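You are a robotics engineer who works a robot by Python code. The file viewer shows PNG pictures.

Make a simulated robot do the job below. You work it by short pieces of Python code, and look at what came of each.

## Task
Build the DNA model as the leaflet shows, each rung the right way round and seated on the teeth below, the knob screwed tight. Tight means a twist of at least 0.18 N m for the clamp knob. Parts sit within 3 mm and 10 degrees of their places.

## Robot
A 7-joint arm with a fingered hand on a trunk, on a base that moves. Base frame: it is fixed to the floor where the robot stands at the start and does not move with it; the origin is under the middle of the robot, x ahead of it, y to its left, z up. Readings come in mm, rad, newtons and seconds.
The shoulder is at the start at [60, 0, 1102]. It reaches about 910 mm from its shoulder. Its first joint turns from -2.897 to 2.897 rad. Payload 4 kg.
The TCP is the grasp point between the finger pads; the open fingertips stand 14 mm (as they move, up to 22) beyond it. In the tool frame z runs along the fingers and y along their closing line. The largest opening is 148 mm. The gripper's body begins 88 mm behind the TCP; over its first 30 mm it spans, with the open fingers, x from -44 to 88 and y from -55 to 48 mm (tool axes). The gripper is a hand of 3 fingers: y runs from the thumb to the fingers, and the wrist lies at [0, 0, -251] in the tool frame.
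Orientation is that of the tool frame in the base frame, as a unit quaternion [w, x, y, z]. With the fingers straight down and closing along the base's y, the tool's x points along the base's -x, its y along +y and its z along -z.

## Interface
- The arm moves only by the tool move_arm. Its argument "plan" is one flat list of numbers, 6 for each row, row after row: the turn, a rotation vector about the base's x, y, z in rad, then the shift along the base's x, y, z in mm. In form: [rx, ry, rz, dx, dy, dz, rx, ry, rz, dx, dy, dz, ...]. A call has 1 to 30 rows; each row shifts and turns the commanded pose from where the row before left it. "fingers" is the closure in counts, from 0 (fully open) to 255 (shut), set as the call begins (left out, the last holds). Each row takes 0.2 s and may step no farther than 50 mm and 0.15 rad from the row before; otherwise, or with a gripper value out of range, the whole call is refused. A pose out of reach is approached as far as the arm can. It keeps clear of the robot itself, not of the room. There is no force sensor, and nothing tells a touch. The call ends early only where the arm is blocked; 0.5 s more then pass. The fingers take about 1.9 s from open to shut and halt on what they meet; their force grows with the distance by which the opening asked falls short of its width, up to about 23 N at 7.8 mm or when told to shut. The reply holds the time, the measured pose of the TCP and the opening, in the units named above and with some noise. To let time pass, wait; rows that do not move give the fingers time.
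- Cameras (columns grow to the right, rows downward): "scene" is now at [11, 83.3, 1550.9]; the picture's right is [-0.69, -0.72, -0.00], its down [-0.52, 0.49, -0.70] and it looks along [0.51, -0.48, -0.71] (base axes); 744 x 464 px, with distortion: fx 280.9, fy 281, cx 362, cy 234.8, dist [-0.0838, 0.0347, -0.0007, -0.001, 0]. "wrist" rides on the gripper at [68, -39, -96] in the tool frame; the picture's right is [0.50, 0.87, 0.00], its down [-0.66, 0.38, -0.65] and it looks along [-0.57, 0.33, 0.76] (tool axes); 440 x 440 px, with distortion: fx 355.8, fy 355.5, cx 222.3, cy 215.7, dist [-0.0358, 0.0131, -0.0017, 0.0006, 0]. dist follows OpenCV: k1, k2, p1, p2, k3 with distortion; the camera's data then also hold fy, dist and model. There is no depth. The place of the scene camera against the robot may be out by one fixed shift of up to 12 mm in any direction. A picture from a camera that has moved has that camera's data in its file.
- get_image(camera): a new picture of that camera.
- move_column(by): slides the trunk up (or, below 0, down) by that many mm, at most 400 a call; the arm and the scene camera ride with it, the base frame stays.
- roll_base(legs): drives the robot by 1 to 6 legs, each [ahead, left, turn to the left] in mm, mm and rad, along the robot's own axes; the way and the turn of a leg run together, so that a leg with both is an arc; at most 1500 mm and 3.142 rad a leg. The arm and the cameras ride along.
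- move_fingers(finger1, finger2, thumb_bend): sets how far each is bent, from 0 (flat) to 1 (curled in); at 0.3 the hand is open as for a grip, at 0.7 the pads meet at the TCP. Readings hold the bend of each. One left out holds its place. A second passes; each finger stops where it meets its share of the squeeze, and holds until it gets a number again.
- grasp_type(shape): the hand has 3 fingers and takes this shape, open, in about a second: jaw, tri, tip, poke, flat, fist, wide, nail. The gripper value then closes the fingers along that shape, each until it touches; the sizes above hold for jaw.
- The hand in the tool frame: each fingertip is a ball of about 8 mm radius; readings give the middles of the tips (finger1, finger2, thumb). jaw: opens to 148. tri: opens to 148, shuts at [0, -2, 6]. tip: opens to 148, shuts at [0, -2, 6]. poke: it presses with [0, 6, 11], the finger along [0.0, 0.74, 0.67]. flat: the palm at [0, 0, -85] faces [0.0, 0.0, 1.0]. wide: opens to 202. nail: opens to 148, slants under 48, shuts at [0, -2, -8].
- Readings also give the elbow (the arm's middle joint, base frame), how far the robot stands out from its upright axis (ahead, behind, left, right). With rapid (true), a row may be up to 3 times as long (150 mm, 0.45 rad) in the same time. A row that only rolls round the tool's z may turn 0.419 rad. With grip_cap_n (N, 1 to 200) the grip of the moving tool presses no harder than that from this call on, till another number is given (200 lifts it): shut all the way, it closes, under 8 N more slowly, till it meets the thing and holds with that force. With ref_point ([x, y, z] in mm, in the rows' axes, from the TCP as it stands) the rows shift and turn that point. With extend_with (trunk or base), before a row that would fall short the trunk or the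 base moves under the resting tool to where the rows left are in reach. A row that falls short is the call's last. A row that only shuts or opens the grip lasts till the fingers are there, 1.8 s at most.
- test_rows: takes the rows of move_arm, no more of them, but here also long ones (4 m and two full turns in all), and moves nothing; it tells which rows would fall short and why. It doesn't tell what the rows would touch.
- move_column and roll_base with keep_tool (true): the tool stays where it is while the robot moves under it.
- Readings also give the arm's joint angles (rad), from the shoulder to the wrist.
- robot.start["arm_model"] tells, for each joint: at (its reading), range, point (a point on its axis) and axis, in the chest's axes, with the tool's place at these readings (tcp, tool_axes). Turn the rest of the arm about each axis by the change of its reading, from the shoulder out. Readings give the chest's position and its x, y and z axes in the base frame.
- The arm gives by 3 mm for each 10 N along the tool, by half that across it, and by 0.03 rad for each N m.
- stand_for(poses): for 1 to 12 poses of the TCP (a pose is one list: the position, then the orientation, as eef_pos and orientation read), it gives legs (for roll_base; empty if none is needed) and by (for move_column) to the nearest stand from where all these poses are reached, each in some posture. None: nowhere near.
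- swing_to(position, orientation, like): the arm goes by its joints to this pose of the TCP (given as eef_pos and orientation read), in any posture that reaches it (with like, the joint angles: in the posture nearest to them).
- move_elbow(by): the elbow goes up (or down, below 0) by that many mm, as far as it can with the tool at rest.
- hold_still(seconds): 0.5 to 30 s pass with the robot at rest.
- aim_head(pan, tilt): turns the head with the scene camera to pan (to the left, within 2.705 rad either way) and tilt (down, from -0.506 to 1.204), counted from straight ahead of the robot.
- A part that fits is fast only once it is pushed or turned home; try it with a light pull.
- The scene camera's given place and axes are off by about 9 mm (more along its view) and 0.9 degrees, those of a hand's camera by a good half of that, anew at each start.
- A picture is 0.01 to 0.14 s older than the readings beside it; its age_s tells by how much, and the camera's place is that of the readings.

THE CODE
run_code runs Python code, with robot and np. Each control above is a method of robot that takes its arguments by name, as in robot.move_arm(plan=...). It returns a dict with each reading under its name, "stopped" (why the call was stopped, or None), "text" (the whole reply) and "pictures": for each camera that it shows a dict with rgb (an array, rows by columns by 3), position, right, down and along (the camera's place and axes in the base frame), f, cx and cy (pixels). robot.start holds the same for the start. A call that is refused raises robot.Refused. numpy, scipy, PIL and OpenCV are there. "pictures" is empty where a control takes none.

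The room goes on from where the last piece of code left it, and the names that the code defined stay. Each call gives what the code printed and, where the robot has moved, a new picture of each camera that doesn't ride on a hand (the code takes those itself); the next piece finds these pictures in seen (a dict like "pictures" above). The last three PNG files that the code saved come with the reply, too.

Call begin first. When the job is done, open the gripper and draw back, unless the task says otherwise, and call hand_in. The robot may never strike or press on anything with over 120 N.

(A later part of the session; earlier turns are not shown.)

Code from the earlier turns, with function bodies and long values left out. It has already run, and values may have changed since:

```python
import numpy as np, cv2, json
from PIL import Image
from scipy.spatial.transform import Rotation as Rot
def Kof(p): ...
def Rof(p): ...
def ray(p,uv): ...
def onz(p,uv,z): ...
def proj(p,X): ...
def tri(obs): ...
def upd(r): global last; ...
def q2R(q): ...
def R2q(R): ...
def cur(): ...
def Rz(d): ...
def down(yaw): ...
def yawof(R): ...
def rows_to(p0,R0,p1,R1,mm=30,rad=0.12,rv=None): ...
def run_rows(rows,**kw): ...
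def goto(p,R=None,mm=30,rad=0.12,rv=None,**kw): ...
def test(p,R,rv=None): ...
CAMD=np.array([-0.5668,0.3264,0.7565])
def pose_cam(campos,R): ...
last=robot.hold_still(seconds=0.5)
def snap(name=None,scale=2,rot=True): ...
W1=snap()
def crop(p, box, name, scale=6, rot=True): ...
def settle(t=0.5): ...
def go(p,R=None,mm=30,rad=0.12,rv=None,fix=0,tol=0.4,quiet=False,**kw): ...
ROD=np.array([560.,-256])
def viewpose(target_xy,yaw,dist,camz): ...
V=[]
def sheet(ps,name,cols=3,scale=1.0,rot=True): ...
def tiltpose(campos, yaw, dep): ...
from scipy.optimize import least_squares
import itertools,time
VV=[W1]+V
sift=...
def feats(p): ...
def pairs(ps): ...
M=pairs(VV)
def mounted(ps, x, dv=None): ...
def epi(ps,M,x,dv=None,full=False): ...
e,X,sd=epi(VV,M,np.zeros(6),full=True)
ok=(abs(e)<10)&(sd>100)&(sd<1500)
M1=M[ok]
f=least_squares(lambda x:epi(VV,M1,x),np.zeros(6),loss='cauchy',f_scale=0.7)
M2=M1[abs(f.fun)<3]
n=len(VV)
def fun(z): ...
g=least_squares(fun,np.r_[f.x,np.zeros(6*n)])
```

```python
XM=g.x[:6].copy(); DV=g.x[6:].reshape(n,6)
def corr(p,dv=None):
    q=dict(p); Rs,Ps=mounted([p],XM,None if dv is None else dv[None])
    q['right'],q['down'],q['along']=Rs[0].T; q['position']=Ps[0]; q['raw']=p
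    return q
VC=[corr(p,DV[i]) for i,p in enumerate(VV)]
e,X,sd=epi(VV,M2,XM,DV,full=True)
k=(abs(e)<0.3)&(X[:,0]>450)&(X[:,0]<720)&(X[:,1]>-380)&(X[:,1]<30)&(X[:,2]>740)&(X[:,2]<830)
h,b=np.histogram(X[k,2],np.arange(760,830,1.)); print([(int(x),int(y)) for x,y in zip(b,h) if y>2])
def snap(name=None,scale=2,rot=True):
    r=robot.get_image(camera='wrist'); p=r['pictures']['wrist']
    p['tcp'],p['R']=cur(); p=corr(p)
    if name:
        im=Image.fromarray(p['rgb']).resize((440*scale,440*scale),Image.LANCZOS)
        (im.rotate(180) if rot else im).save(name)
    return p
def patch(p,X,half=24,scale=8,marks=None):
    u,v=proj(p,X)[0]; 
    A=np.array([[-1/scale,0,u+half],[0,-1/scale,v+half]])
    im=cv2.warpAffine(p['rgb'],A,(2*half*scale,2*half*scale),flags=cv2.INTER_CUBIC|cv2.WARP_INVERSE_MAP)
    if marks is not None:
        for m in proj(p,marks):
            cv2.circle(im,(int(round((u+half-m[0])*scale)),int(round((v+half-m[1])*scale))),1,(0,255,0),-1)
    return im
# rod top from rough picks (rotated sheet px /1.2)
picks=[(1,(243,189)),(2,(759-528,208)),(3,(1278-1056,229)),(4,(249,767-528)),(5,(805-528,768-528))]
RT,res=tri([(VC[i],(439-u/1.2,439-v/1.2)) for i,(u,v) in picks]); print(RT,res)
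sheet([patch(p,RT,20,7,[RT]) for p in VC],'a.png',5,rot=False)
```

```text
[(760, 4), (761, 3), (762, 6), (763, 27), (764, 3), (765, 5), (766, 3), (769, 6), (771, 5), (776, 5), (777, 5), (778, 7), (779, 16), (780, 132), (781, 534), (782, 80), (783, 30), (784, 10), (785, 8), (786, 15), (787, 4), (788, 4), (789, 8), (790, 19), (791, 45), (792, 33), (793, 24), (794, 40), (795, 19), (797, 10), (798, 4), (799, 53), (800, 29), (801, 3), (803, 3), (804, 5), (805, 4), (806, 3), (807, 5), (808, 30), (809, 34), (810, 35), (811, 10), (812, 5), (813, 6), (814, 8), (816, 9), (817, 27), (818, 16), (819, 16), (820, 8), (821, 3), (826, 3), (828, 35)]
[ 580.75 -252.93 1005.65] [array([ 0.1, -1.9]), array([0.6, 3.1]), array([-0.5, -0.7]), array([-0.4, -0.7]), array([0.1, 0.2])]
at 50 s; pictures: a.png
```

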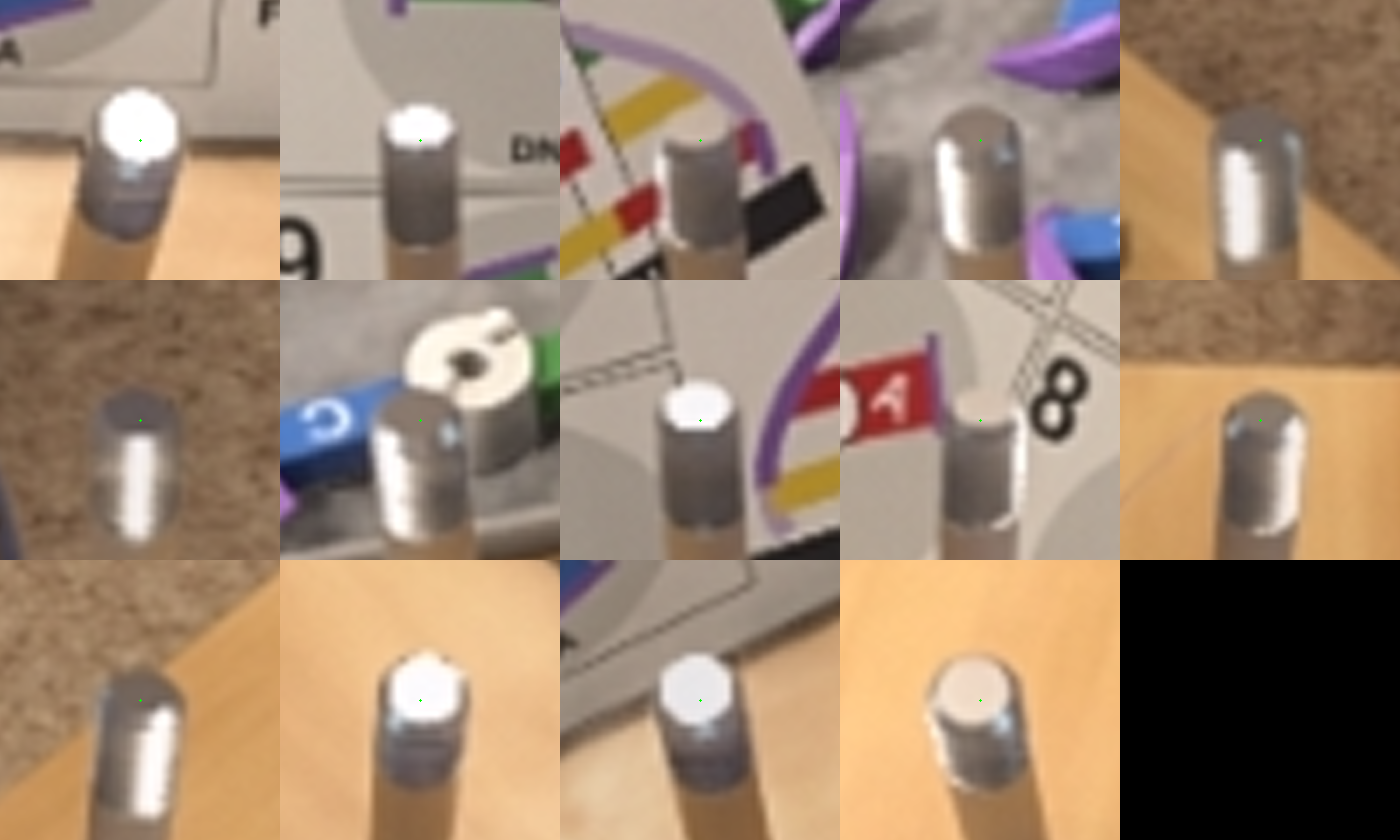

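```python
def unpatch(p,X,xy,half,scale):
    u,v=proj(p,X)[0]; return (u+half-xy[0]/scale,v+half-xy[1]/scale)
pk=[(138,124),(139,125),(139,127),(137,125),(138,130),(137,130),(137,132),(138,125),(140,128),(145,132),(145,133),(147,130),(136,130),(132,129)]
RT2,res=tri([(p,unpatch(p,RT,xy,20,7)) for p,xy in zip(VC,pk)]); print(RT2,res)
RT=RT2
def ortho(p,c,z,half=80,res=0.25,grid=None):
    # top-down: picture up = +x, left = +y
    n=int(2*half/res); a=(np.arange(n)-(n-1)/2)*res
    Y,X=np.meshgrid(c[1]-a,c[0]-a)
    uv=proj(p,np.c_[X.ravel(),Y.ravel(),np.full(n*n,z)]).reshape(n,n,2).astype(np.float32)
    im=cv2.remap(p['rgb'],uv[...,0],uv[...,1],cv2.INTER_CUBIC)
    if grid:
        for k in np.arange(-int(half/grid),int(half/grid)+1):
            for l in np.arange(-int(half/grid),int(half/grid)+1):
                cv2.circle(im,(int(round((n-1)/2+k*grid/res)),int(round((n-1)/2+l*grid/res))),2 if k==l==0 else 1,(0,255,255),-1)
    return im
def unortho(c,half,res,uv):
    n=int(2*half/res); return np.array([c[0]-(uv[1]-(n-1)/2)*res,c[1]-(uv[0]-(n-1)/2)*res])
O=np.median([ortho(p,RT,799.8,80,0.2) for p in VC[1:]],0).astype(np.uint8)
Image.fromarray(O).save('a.png')
sheet([patch(p,[RT[0],RT[1],812],20,7,[[RT[0],RT[1],812]]) for p in VC],'b.png',5,rot=False)
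```

```text
[ 581.08 -253.08 1007.03] [array([-0.6, -0.5]), array([-0.2, -0.2]), array([0.3, 0.1]), array([ 0.3, -0.5]), array([ 0.3, -0. ]), array([-0.4, -0.2]), array([0.4, 0.4]), array([-0. , -0.1]), array([-0.5,  0.1]), array([0. , 0.4]), array([0.1, 0.3]), array([ 0.4, -0.1]), array([-0.1,  0.2]), array([-0.4, -0.3])]
at 50 s; pictures: a.png, b.png
```

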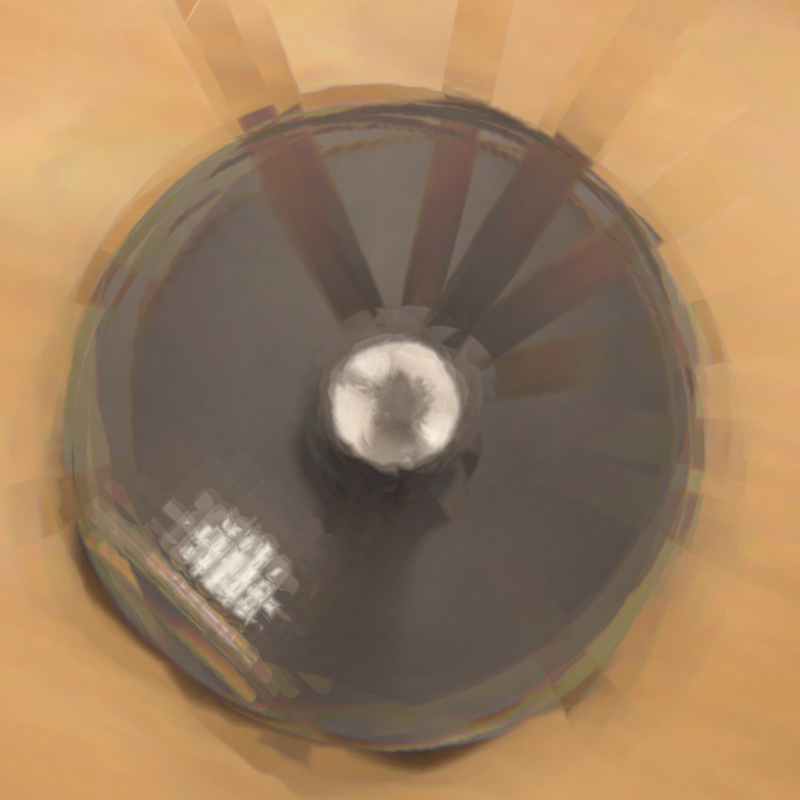

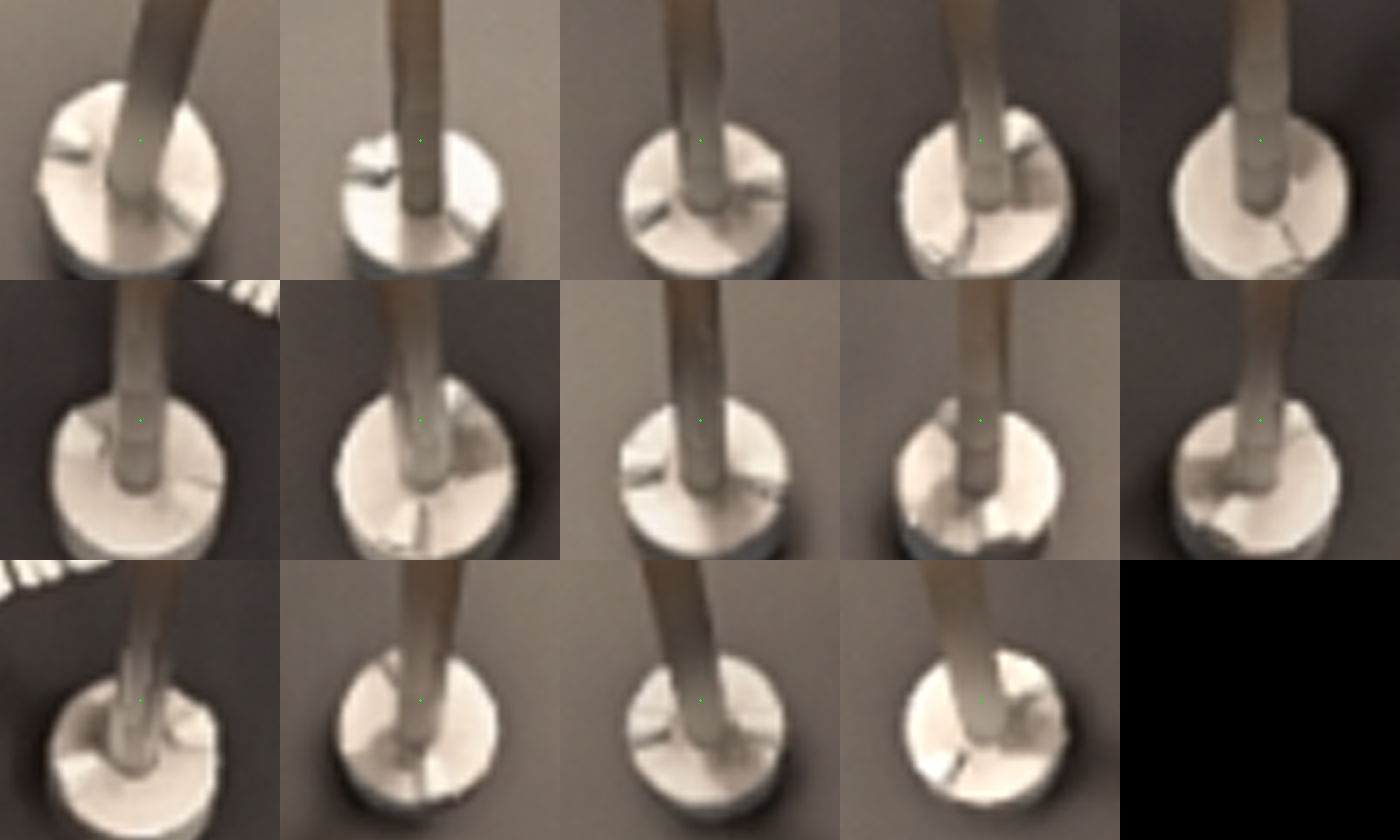

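```python
def sweep(ps,c,half,zs,res=0.5):
    out=[]
    for z in zs:
        G=np.array([cv2.cvtColor(ortho(p,c,z,half,res),cv2.COLOR_RGB2GRAY).astype(float).ravel() for p in ps])
        G-=G.mean(1,keepdims=True);G/=np.linalg.norm(G,axis=1,keepdims=True)+1e-9
        out.append((G@G.T).mean())
    return np.array(out)
zs=np.arange(775,790,.5); s_=sweep(VC[1:],[548,-220],16,zs); print('plate',zs[s_.argmax()],s_.max())
zs=np.arange(788,806,.5); s_=sweep(VC[1:],RT,17,zs); print('collar',zs[s_.argmax()],s_.max())
O=np.median([ortho(p,RT,781.5,80,0.2,20) for p in VC[1:]],0).astype(np.uint8)
Image.fromarray(O).save('a.png')
sheet([ortho(p,RT,zs[s_.argmax()],20,0.15) for p in VC]+[np.median([ortho(p,RT,zs[s_.argmax()],20,0.15,10) for p in VC],0).astype(np.uint8)],'b.png',5,rot=False)
```

```text
plate 781.5 0.9783792219345556
collar 793.0 0.7745064309740243
at 50 s; pictures: a.png, b.png
```

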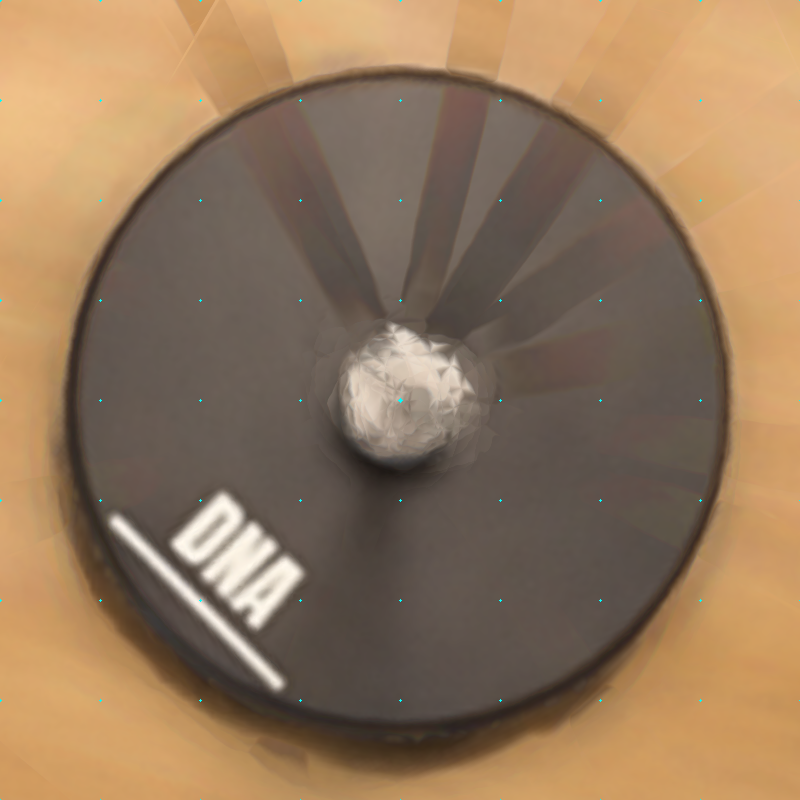

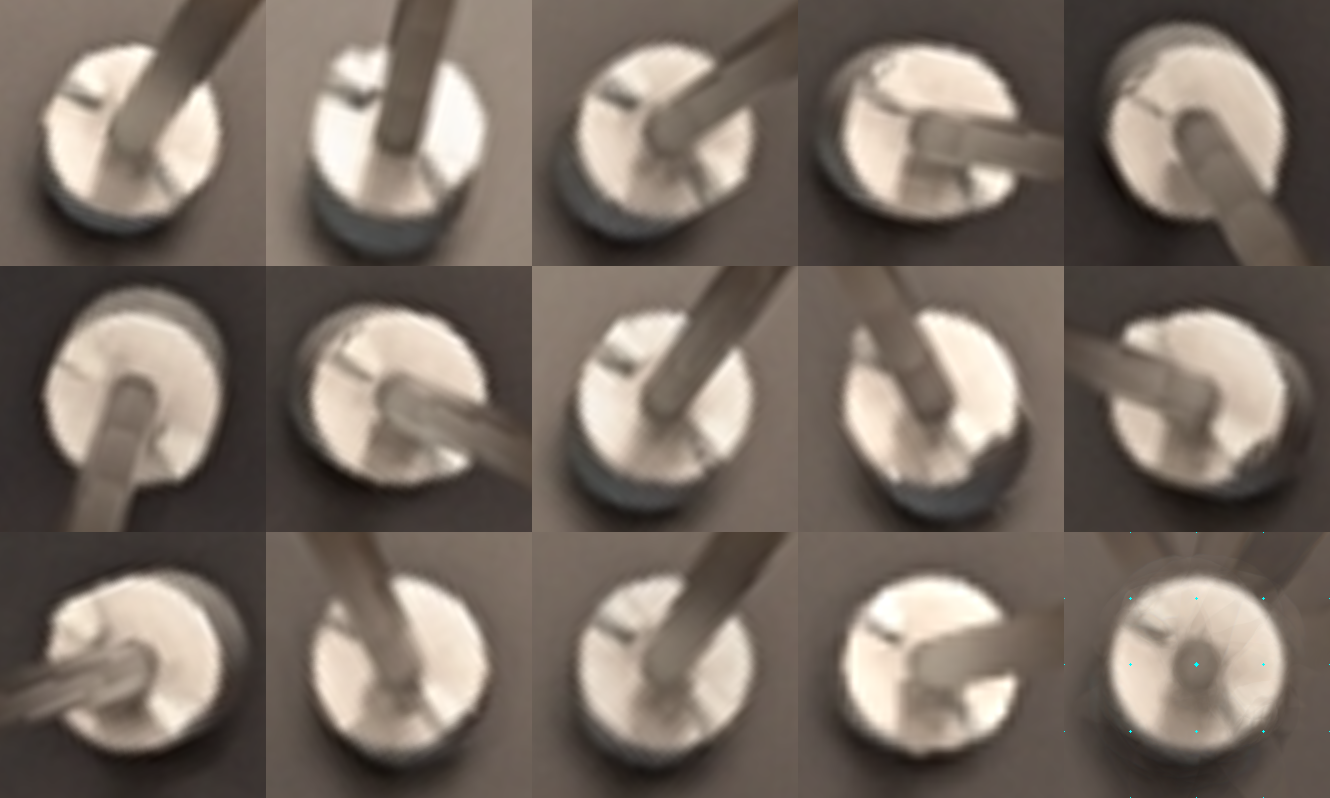

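```python
go([500,-450,1090],down(-45),mm=40)
T=[]
for c,yaw,dep in [([420,-530,1100],-45,72),([520,-600,1100],-45,72),([600,-640,1100],-45,72)]:
    P,R=tiltpose(c,yaw,dep); print(P)
    go(P,R,mm=35); T.append(snap())
sheet(T,'a.png',3,1.2)
```

```text
at [ 498.5 -450.8 1090.3] err [-1.5 -0.8  0.3] rot err [-0.3  -0.12 -0.03] q [-0.012, 0.127, -0.169, 1.845, 0.017, 1.169, -1.168] open 147.9
[ 453.74 -539.22  981.1 ]
at [ 454.6 -541.3  978.1] err [ 0.86 -2.08 -3.  ] rot err [0.14 0.13 0.01] q [0.162, 0.557, -0.23, 1.66, -0.009, 1.319, -1.384] open 147.9
[ 553.74 -609.22  981.1 ]
at [ 554.1 -603.9  984.8] err [0.36 5.32 3.7 ] rot err [0.14 0.04 0.22] q [0.232, 0.916, -0.225, 0.976, 0.042, 1.641, -1.415] open 147.9
[ 633.74 -649.22  981.1 ]
at [ 596.5 -628.7  982. ] err [-37.24  20.52   0.9 ] rot err [0.01 0.08 0.14] q [0.318, 1.304, -0.178, 0.211, 0.042, 2.009, -1.393] open 147.9
at 59 s; pictures: scene, a.png
```

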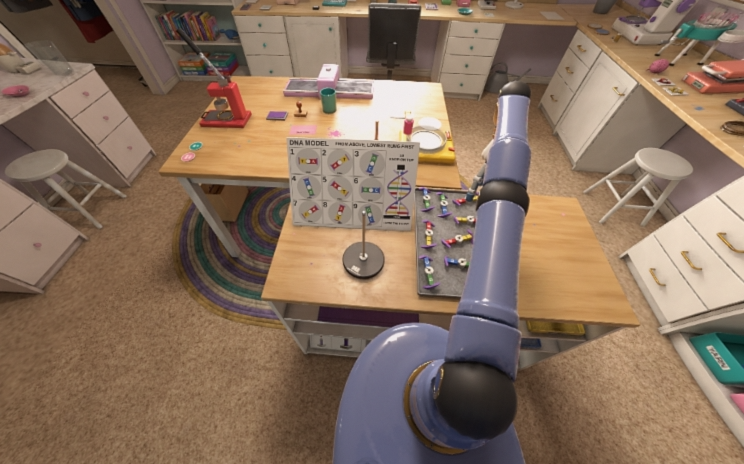

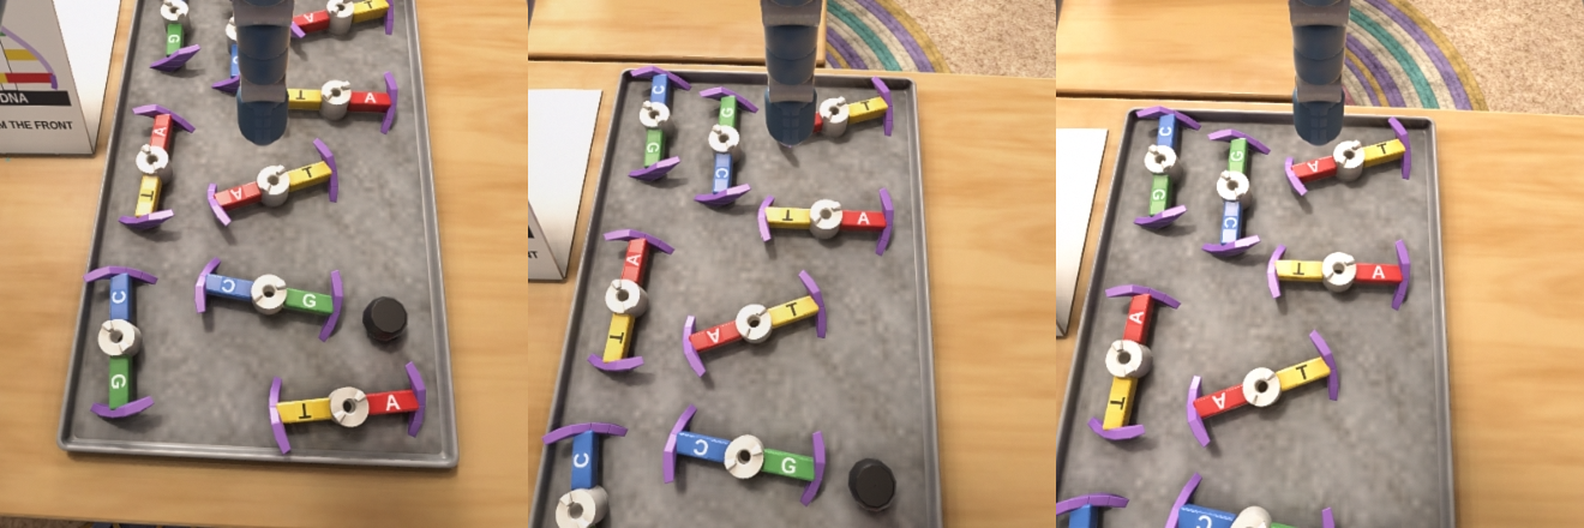

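```python
def sh(u,v,i,sc=1.2,cols=3): return (439-(u-(i%cols)*440*sc)/sc,439-(v-(i//cols)*440*sc)/sc)
print('CG mid',tri([(T[0],sh(268,291,0)),(T[1],sh(744,456,1))]))
print('AT mid',tri([(T[0],sh(272,180,0)),(T[1],sh(753,321,1)),(T[2],sh(1261,385,2))]))
print('knob',tri([(T[0],sh(386,317,0)),(T[1],sh(873,484,1))]))
go([500,-560,980],down(-45),mm=35)
for yaw,d,cz in [(-45,110,960),(-110,110,960),(-180,110,960)]:
    P,R=viewpose([430,-580],yaw,d,cz); print(P)
    go(P,R,mm=35); T.append(snap())
sheet(T[3:],'a.png',2,1.7)
```

```text
CG mid (array([ 495.82, -557.71,  785.53]), [array([0.6, 0.2]), array([-0.6, -0.2])])
AT mid (array([ 584.28, -585.47,  785.25]), [array([0.4, 0. ]), array([-0.5,  0.2]), array([ 0. , -0.3])])
knob (array([ 455.36, -637.18,  780.24]), [array([0.8, 0.2]), array([-0.8, -0.3])])
at [ 498.8 -562.9  979.4] err [-1.2 -2.9 -0.6] rot err [ 0.21 -0.09  0.23] q [0.255, 0.407, -0.166, 1.82, 0.087, 0.922, -1.468] open 147.9
[ 399.44 -571.92  864.  ]
at [ 400.6 -571.1  863.5] err [ 1.16  0.82 -0.5 ] rot err [-0.26 -0.02 -0.28] q [0.429, 0.494, -0.14, 2.168, 0.136, 0.485, -1.672] open 147.9
[ 424.41 -548.89  864.  ]
at [ 425.3 -551.3  864.7] err [ 0.89 -2.41  0.7 ] rot err [-0.23  0.12 -0.04] q [0.115, 0.529, -0.407, 2.15, 0.396, 0.531, -0.688] open 147.9
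[ 457.32 -564.11  864.  ]
at [ 458.  -563.5  865.9] err [0.68 0.61 1.9 ] rot err [ 0.   -0.11  0.11] q [-0.136, 0.681, -0.714, 2.03, 0.707, 0.688, 0.314] open 147.9
at 70 s; pictures: scene, a.png
```

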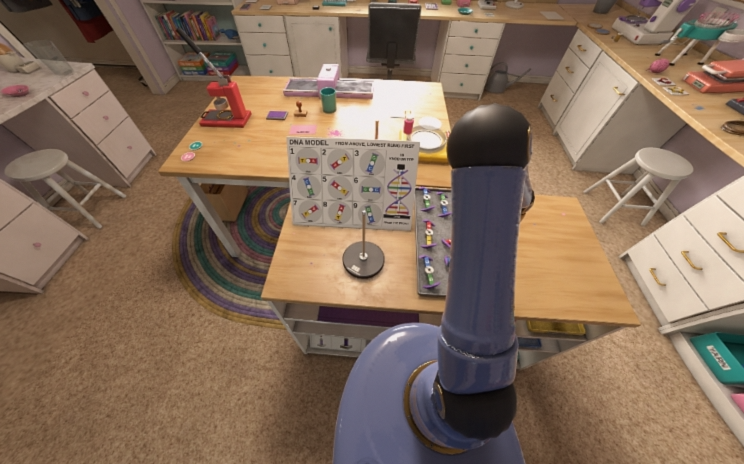

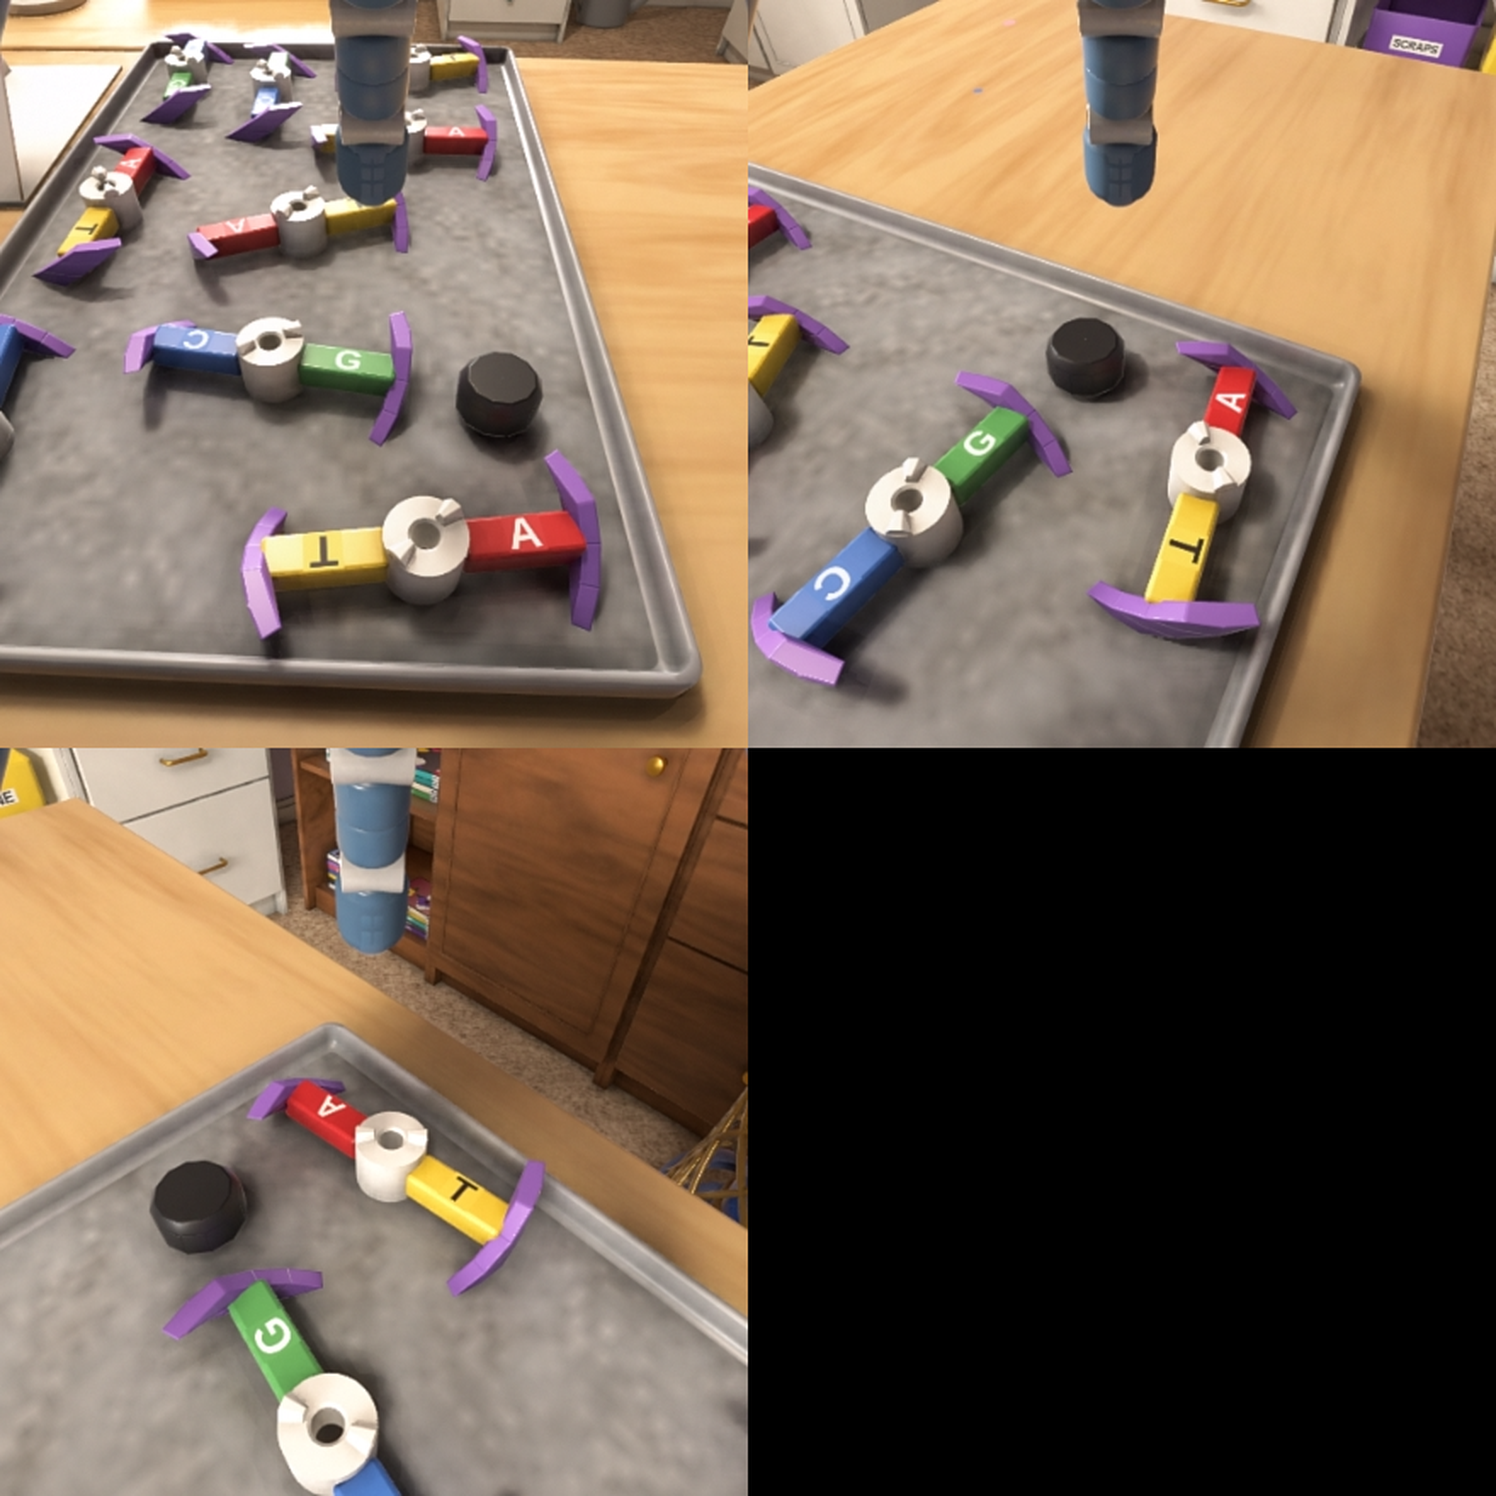

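```python
def sh2(u,v,i): return sh(u,v,i,1.7,2)
H1,res=tri([(T[0],sh(348,405,0)),(T[3],sh2(424,533,0)),(T[4],sh2(1210,459,1)),(T[5],sh2(391,1139,2))]); print(H1,res)
H2,res=tri([(T[0],sh(268,291,0)),(T[1],sh(744,456,1)),(T[3],sh2(270,341,0)),(T[4],sh2(908,499,1)),(T[5],sh2(327,1425,2))]); print(H2,res)
KN,res=tri([(T[0],sh(386,317,0)),(T[1],sh(873,484,1)),(T[3],sh2(499,377,0)),(T[4],sh2(1086,340,1)),(T[5],sh2(196,1190,2))]); print(KN,res)
print('A',tri([(T[0],sh(393,402,0)),(T[3],sh2(524,536,0)),(T[4],sh2(1230,402,1)),(T[5],sh2(330,1106,2))]))
print('hi tip',tri([(T[3],sh2(549,458,0)),(T[4],sh2(1178,346,1)),(T[5],sh2(252,1114,2))]))
zs=np.arange(755,770,.5); s_=sweep([T[0],T[1],T[3],T[4]],[520,-640],20,zs); print('floor',zs[s_.argmax()],s_.max())
zs=np.arange(750,770,.5); s_=sweep(VC[1:],[600,-100],30,zs); print('table',zs[s_.argmax()],s_.max())
sheet([ortho(p,H1,H1[2],65,0.2,10) for p in [T[0],T[3],T[4],T[5]]],'a.png',2,1.1,rot=False)
sheet([ortho(p,KN,KN[2],25,0.1,5) for p in [T[0],T[3],T[4],T[5]]],'b.png',2,1,rot=False)
```

```text
[ 402.15 -587.67  788.77] [array([ 1.1, -2.5]), array([0.5, 0.2]), array([1. , 1.5]), array([ 2.1, -0.5])]
[ 494.2  -557.34  786.47] [array([ 0.5, -1.4]), array([-0.5, -2.5]), array([ 0.2, -0.5]), array([2.9, 0.5]), array([ 4.5, -2.5])]
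[ 453.93 -635.29  786.08] [array([ 0.4, -0.6]), array([-0.6, -4.2]), array([-0.6, -0.6]), array([2.3, 0.3]), array([ 3.7, -2.4])]
A (array([ 395.62, -618.39,  782.93]), [array([ 2.4, -2.7]), array([-0.2,  0.3]), array([-0.3,  2.3]), array([ 2.8, -1.1])])
hi tip (array([ 416.52, -636.1 ,  788.66]), [array([-0.7,  1. ]), array([-0.8,  0.4]), array([-0.9, -1.3])])
floor 764.0 0.6827507473104303
table 764.0 0.36660745064498335
at 70 s; pictures: a.png, b.png
```

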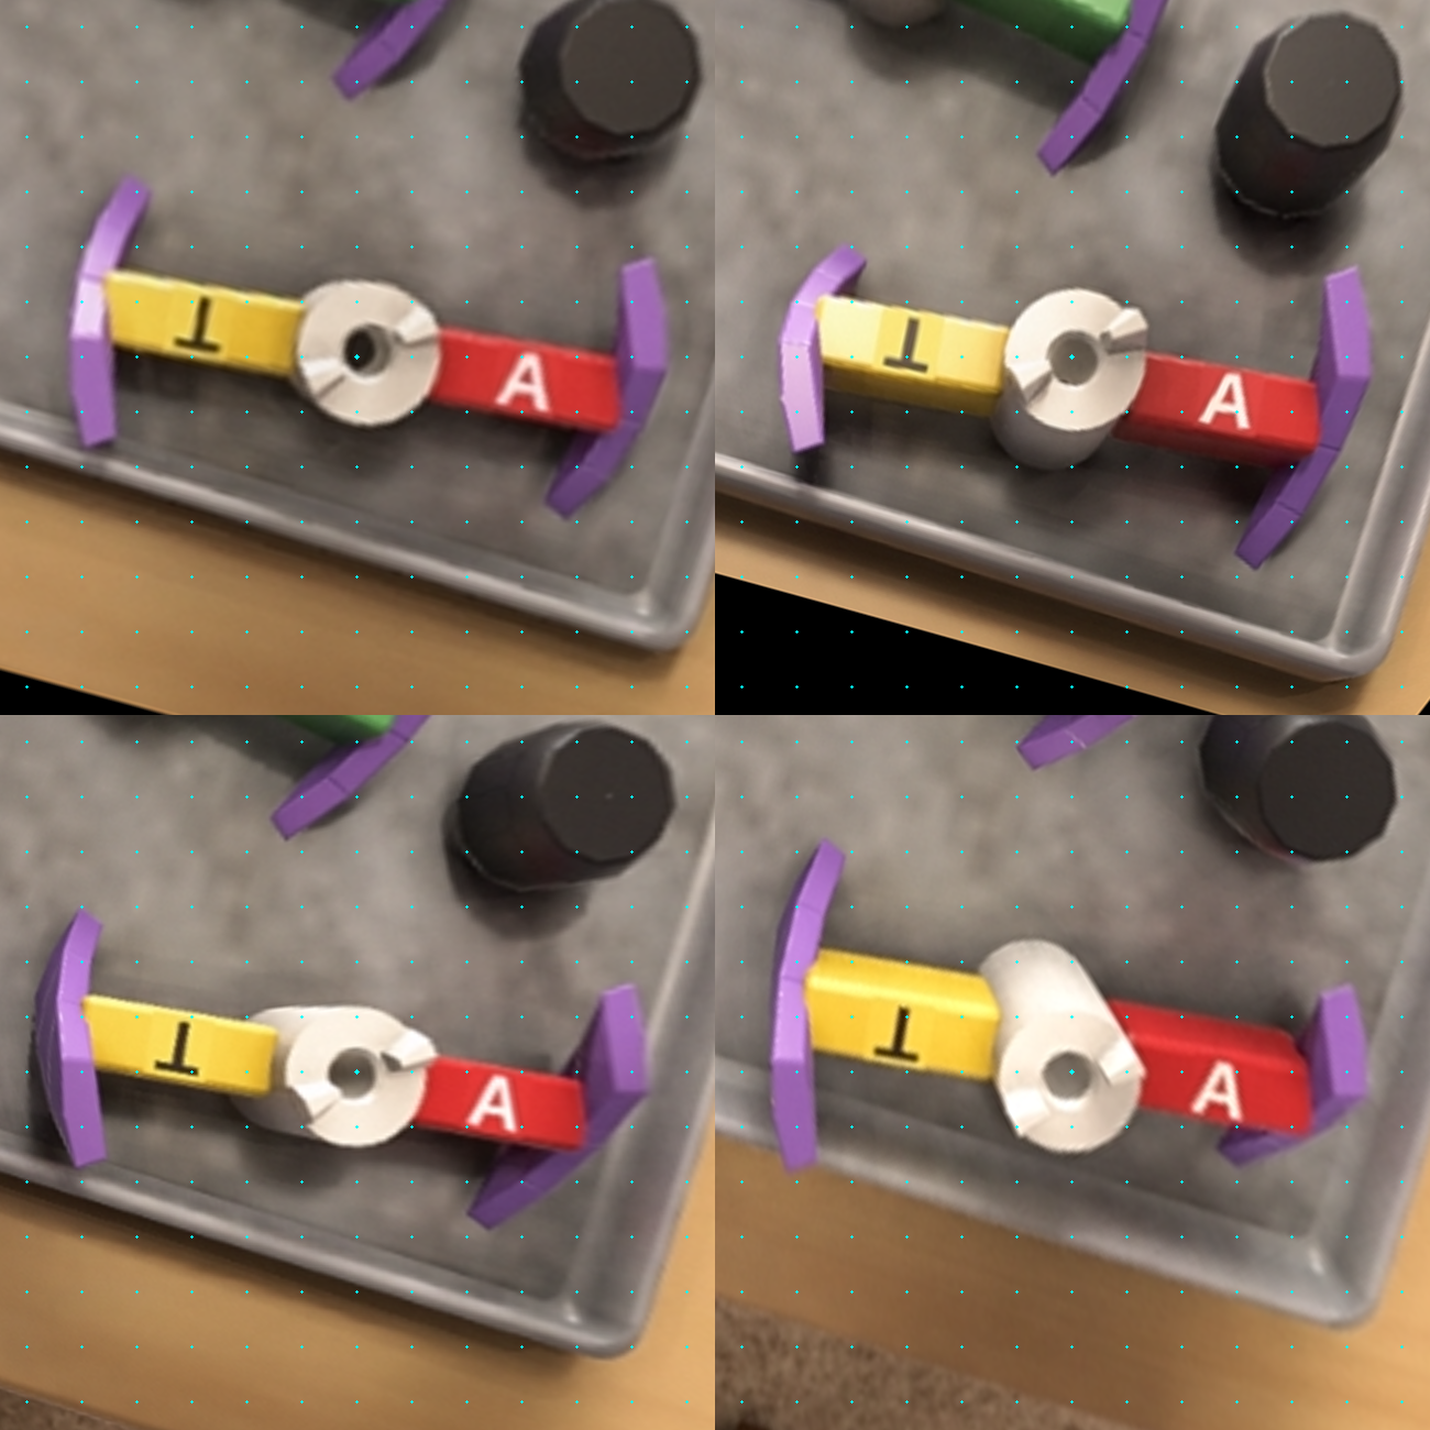

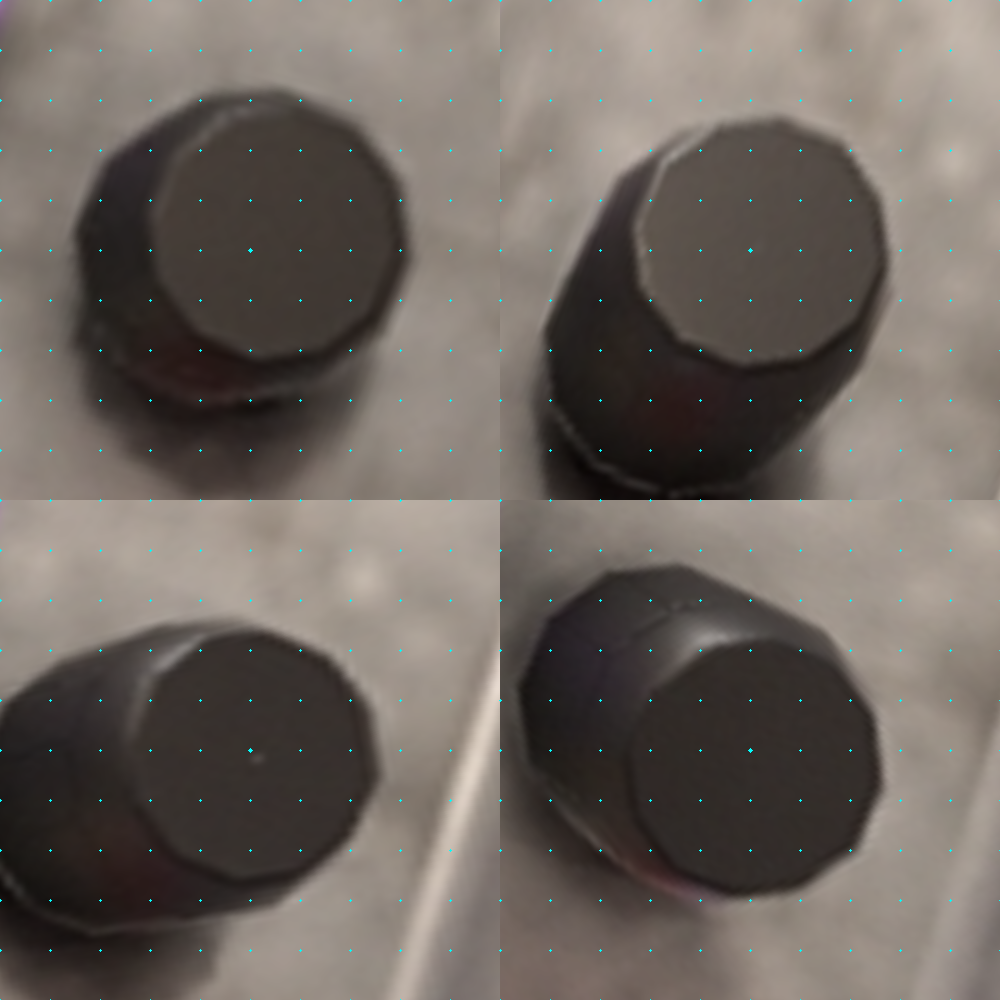

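```python
go([440,-540,1100],down(-90),mm=35)
for b in [0,0.15,0.3,0.4,0.5,0.55,0.6,0.65,0.7]:
    r=upd(robot.move_fingers(finger1=b,finger2=b,thumb_bend=b)); settle(); print(b,last['bend'],last['fingertips'],last['opening'])
r=upd(robot.grasp_type(shape='jaw'))
for shp in ['jaw','tri','tip','nail']:
    upd(robot.grasp_type(shape=shp))
    for f in [128,170,200,220]:
        upd(robot.move_arm(plan=[0]*6,fingers=f)); print(shp,f,last['bend'],last['fingertips'],last['opening'])
```

```text
at [ 437.4 -538.1 1098. ] err [-2.6  1.9 -2. ] rot err [-0.08 -0.24 -0.08] q [-0.169, 0.106, -0.641, 1.864, 0.072, 1.19, -0.712] open 147.9
0 [0.03, 0.04, 0.0] [[95.2, 54.4, -12.9], [-96.6, 56.1, -12.9], [0.1, -110.7, -15.4]] 177.7
0.15 [0.15, 0.15, 0.06] [[86.3, 51.0, -3.3], [-86.0, 50.0, -3.4], [0.1, -99.5, -3.9]] 156.5
0.3 [0.3, 0.3, 0.26] [[71.5, 40.4, 6.5], [-71.9, 41.3, 6.4], [0.2, -81.6, 6.0]] 126.4
0.4 [0.4, 0.4, 0.39] [[55.3, 31.6, 5.8], [-54.3, 32.8, 6.0], [0.3, -64.2, 5.6]] 95.9
0.5 [0.5, 0.5, 0.5] [[38.7, 23.1, 6.1], [-39.2, 23.4, 5.5], [-0.2, -44.8, 5.5]] 63.3
0.55 [0.55, 0.55, 0.55] [[30.0, 18.1, 6.1], [-31.3, 17.8, 5.9], [1.0, -35.9, 5.5]] 47.6
0.6 [0.6, 0.6, 0.6] [[23.3, 13.0, 6.0], [-22.6, 13.3, 5.5], [-0.7, -25.8, 6.0]] 30.7
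0.65 [0.65, 0.65, 0.65] [[15.5, 7.9, 5.7], [-15.1, 7.8, 6.0], [0.3, -16.2, 5.8]] 15.0
0.7 [0.69, 0.69, 0.7] [[8.3, 5.1, 6.1], [-7.9, 4.3, 5.6], [0.5, -9.0, 6.4]] 0.1
jaw 128 [0.5, 0.5, 0.5] [[38.3, 22.4, 5.8], [-38.3, 22.5, 6.0], [0.3, -45.2, 6.1]] 73.2
jaw 170 [0.57, 0.57, 0.56] [[28.0, 16.7, 6.4], [-27.5, 15.6, 5.9], [0.4, -32.2, 5.9]] 49.4
jaw 200 [0.66, 0.65, 0.61] [[14.9, 9.4, 3.4], [-17.3, 10.3, 4.0], [0.4, -20.8, 3.7]] 31.7
jaw 220 [0.65, 0.65, 0.64] [[14.2, 8.4, 6.3], [-14.5, 7.8, 4.7], [-0.6, -17.8, 5.2]] 21.1
tri 128 [0.51, 0.51, 0.5] [[37.8, 22.4, 6.0], [-37.6, 22.4, 5.7], [0.3, -45.6, 5.7]] 71.8
tri 170 [0.57, 0.57, 0.57] [[27.8, 16.1, 5.5], [-27.9, 16.3, 5.8], [0.5, -31.9, 5.2]] 48.9
tri 200 [0.62, 0.61, 0.61] [[20.5, 11.4, 6.1], [-21.3, 11.3, 5.8], [0.2, -24.3, 5.7]] 32.2
tri 220 [0.66, 0.66, 0.64] [[12.9, 8.6, 5.7], [-14.1, 7.5, 4.9], [-0.2, -16.8, 4.9]] 19.6
tip 128 [0.5, 0.5, 0.5] [[38.9, 21.4, 5.6], [-37.2, 22.6, 5.9], [0.1, -45.1, 6.4]] 73.2
tip 170 [0.61, 0.61, 0.57] [[22.5, 12.8, 4.7], [-21.3, 12.6, 4.5], [-0.6, -28.9, 3.8]] 46.5
tip 200 [0.62, 0.62, 0.62] [[20.3, 11.0, 5.8], [-19.8, 11.5, 5.9], [-0.3, -22.4, 6.2]] 29.8
tip 220 [0.65, 0.65, 0.65] [[14.7, 9.2, 5.9], [-14.1, 9.4, 5.9], [-0.3, -18.6, 5.8]] 19.2
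nail 128 [0.51, 0.51, 0.5] [[37.4, 20.8, 6.4], [-37.7, 21.3, 6.3], [0.4, -43.9, 5.3]] 72.2
nail 170 [0.61, 0.61, 0.49] [[26.5, 15.8, -7.7], [-26.2, 16.2, -7.5], [-0.5, -32.0, -8.0]] 47.6
nail 200 [0.67, 0.67, 0.54] [[20.1, 12.0, -8.1], [-20.2, 11.2, -8.8], [-0.4, -24.0, -8.5]] 31.7
nail 220 [0.7, 0.7, 0.58] [[15.5, 8.9, -7.3], [-16.7, 8.6, -7.8], [0.7, -17.8, -7.9]] 19.7
at 114 s; pictures: scene
```

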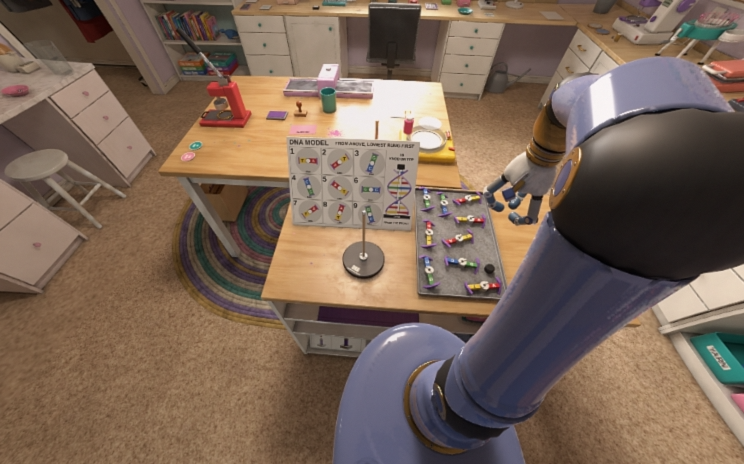

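```python
upd(robot.grasp_type(shape='jaw')); upd(robot.move_arm(plan=[0]*6,fingers=210))
zt=np.array([0.22,0.975,0.0]); 
def Rfrom(z,y):
    z=np.array(z,float);z/=np.linalg.norm(z); y=np.array(y,float); y-=z*(y@z); y/=np.linalg.norm(y)
    return Rot.from_matrix(np.stack([np.cross(y,z),y,z],1))
Rh=Rfrom(zt,[0.8,-0.18,0.6])
go([400,-450,1200],down(-90),mm=35)
test([345,-130,1320],Rh)
```

```text
at [ 395.6 -452.6 1199.5] err [-4.4 -2.6 -0.5] rot err [-0.    0.16 -0.16] q [-0.286, -0.208, -0.461, 1.834, -0.094, 1.497, -0.375] open 25.7
every row is in reach
fingertips at the last pose, as now bent (base frame): [[350.0, -124.0, 1342.0], [371.0, -127.0, 1312.0], [336.0, -119.0, 1308.0]]
at 120 s; pictures: scene
```

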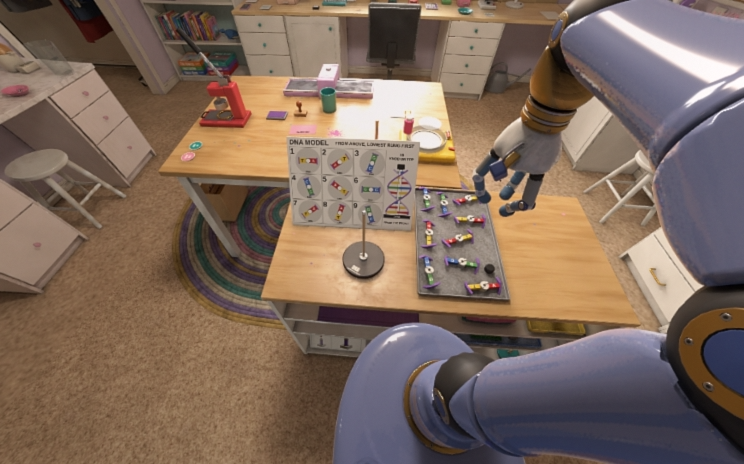

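```python
go([345,-130,1320],Rh,mm=35)
def scene():
    p=robot.get_image(camera='scene')['pictures']['scene']; p['tcp'],p['R']=cur(); return p
def toolview(p,ax,name,res=0.3):
    # resample onto the tool plane spanned by z and the axis ax
    zz=np.arange(-280,40,res); aa=np.arange(-110,110,res)
    Z,A=np.meshgrid(zz,aa)
    Pt=Z.ravel()[:,None]*np.array([0,0,1.])+A.ravel()[:,None]*np.array(ax,float)
    uv=proj(p,p['tcp']+p['R'].apply(Pt)).reshape(*Z.shape,2).astype(np.float32)
    im=cv2.remap(p['rgb'],uv[...,0],uv[...,1],cv2.INTER_CUBIC)
    for z in range(-280,40,20):
        for a in range(-100,110,20):
            cv2.circle(im,(int((z+280)/res),int((a+110)/res)),3 if (z==0 or a==0) else 1,(0,255,0),-1)
    Image.fromarray(im).save(name)
Sa=scene(); toolview(Sa,[0,1,0],'a.png')
go(cur()[0],Rh*Rot.from_euler('z',-90,degrees=True))
Sb=scene(); toolview(Sb,[1,0,0],'b.png')
```

```text
at [ 351. -130. 1319.] err [ 6.  0. -1.] rot err [ 0.02 -0.1   0.22] q [-0.73, -0.672, -0.546, 2.496, 1.353, 1.194, -0.967] open 25.7
at [ 350.9 -127.7 1321.3] err [-0.1  2.3  2.3] rot err [ 0.23 -0.32  0.16] q [-0.885, -0.733, -0.62, 2.494, 1.309, 1.082, -2.512] open 25.7
at 127 s; pictures: scene, a.png, b.png
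```

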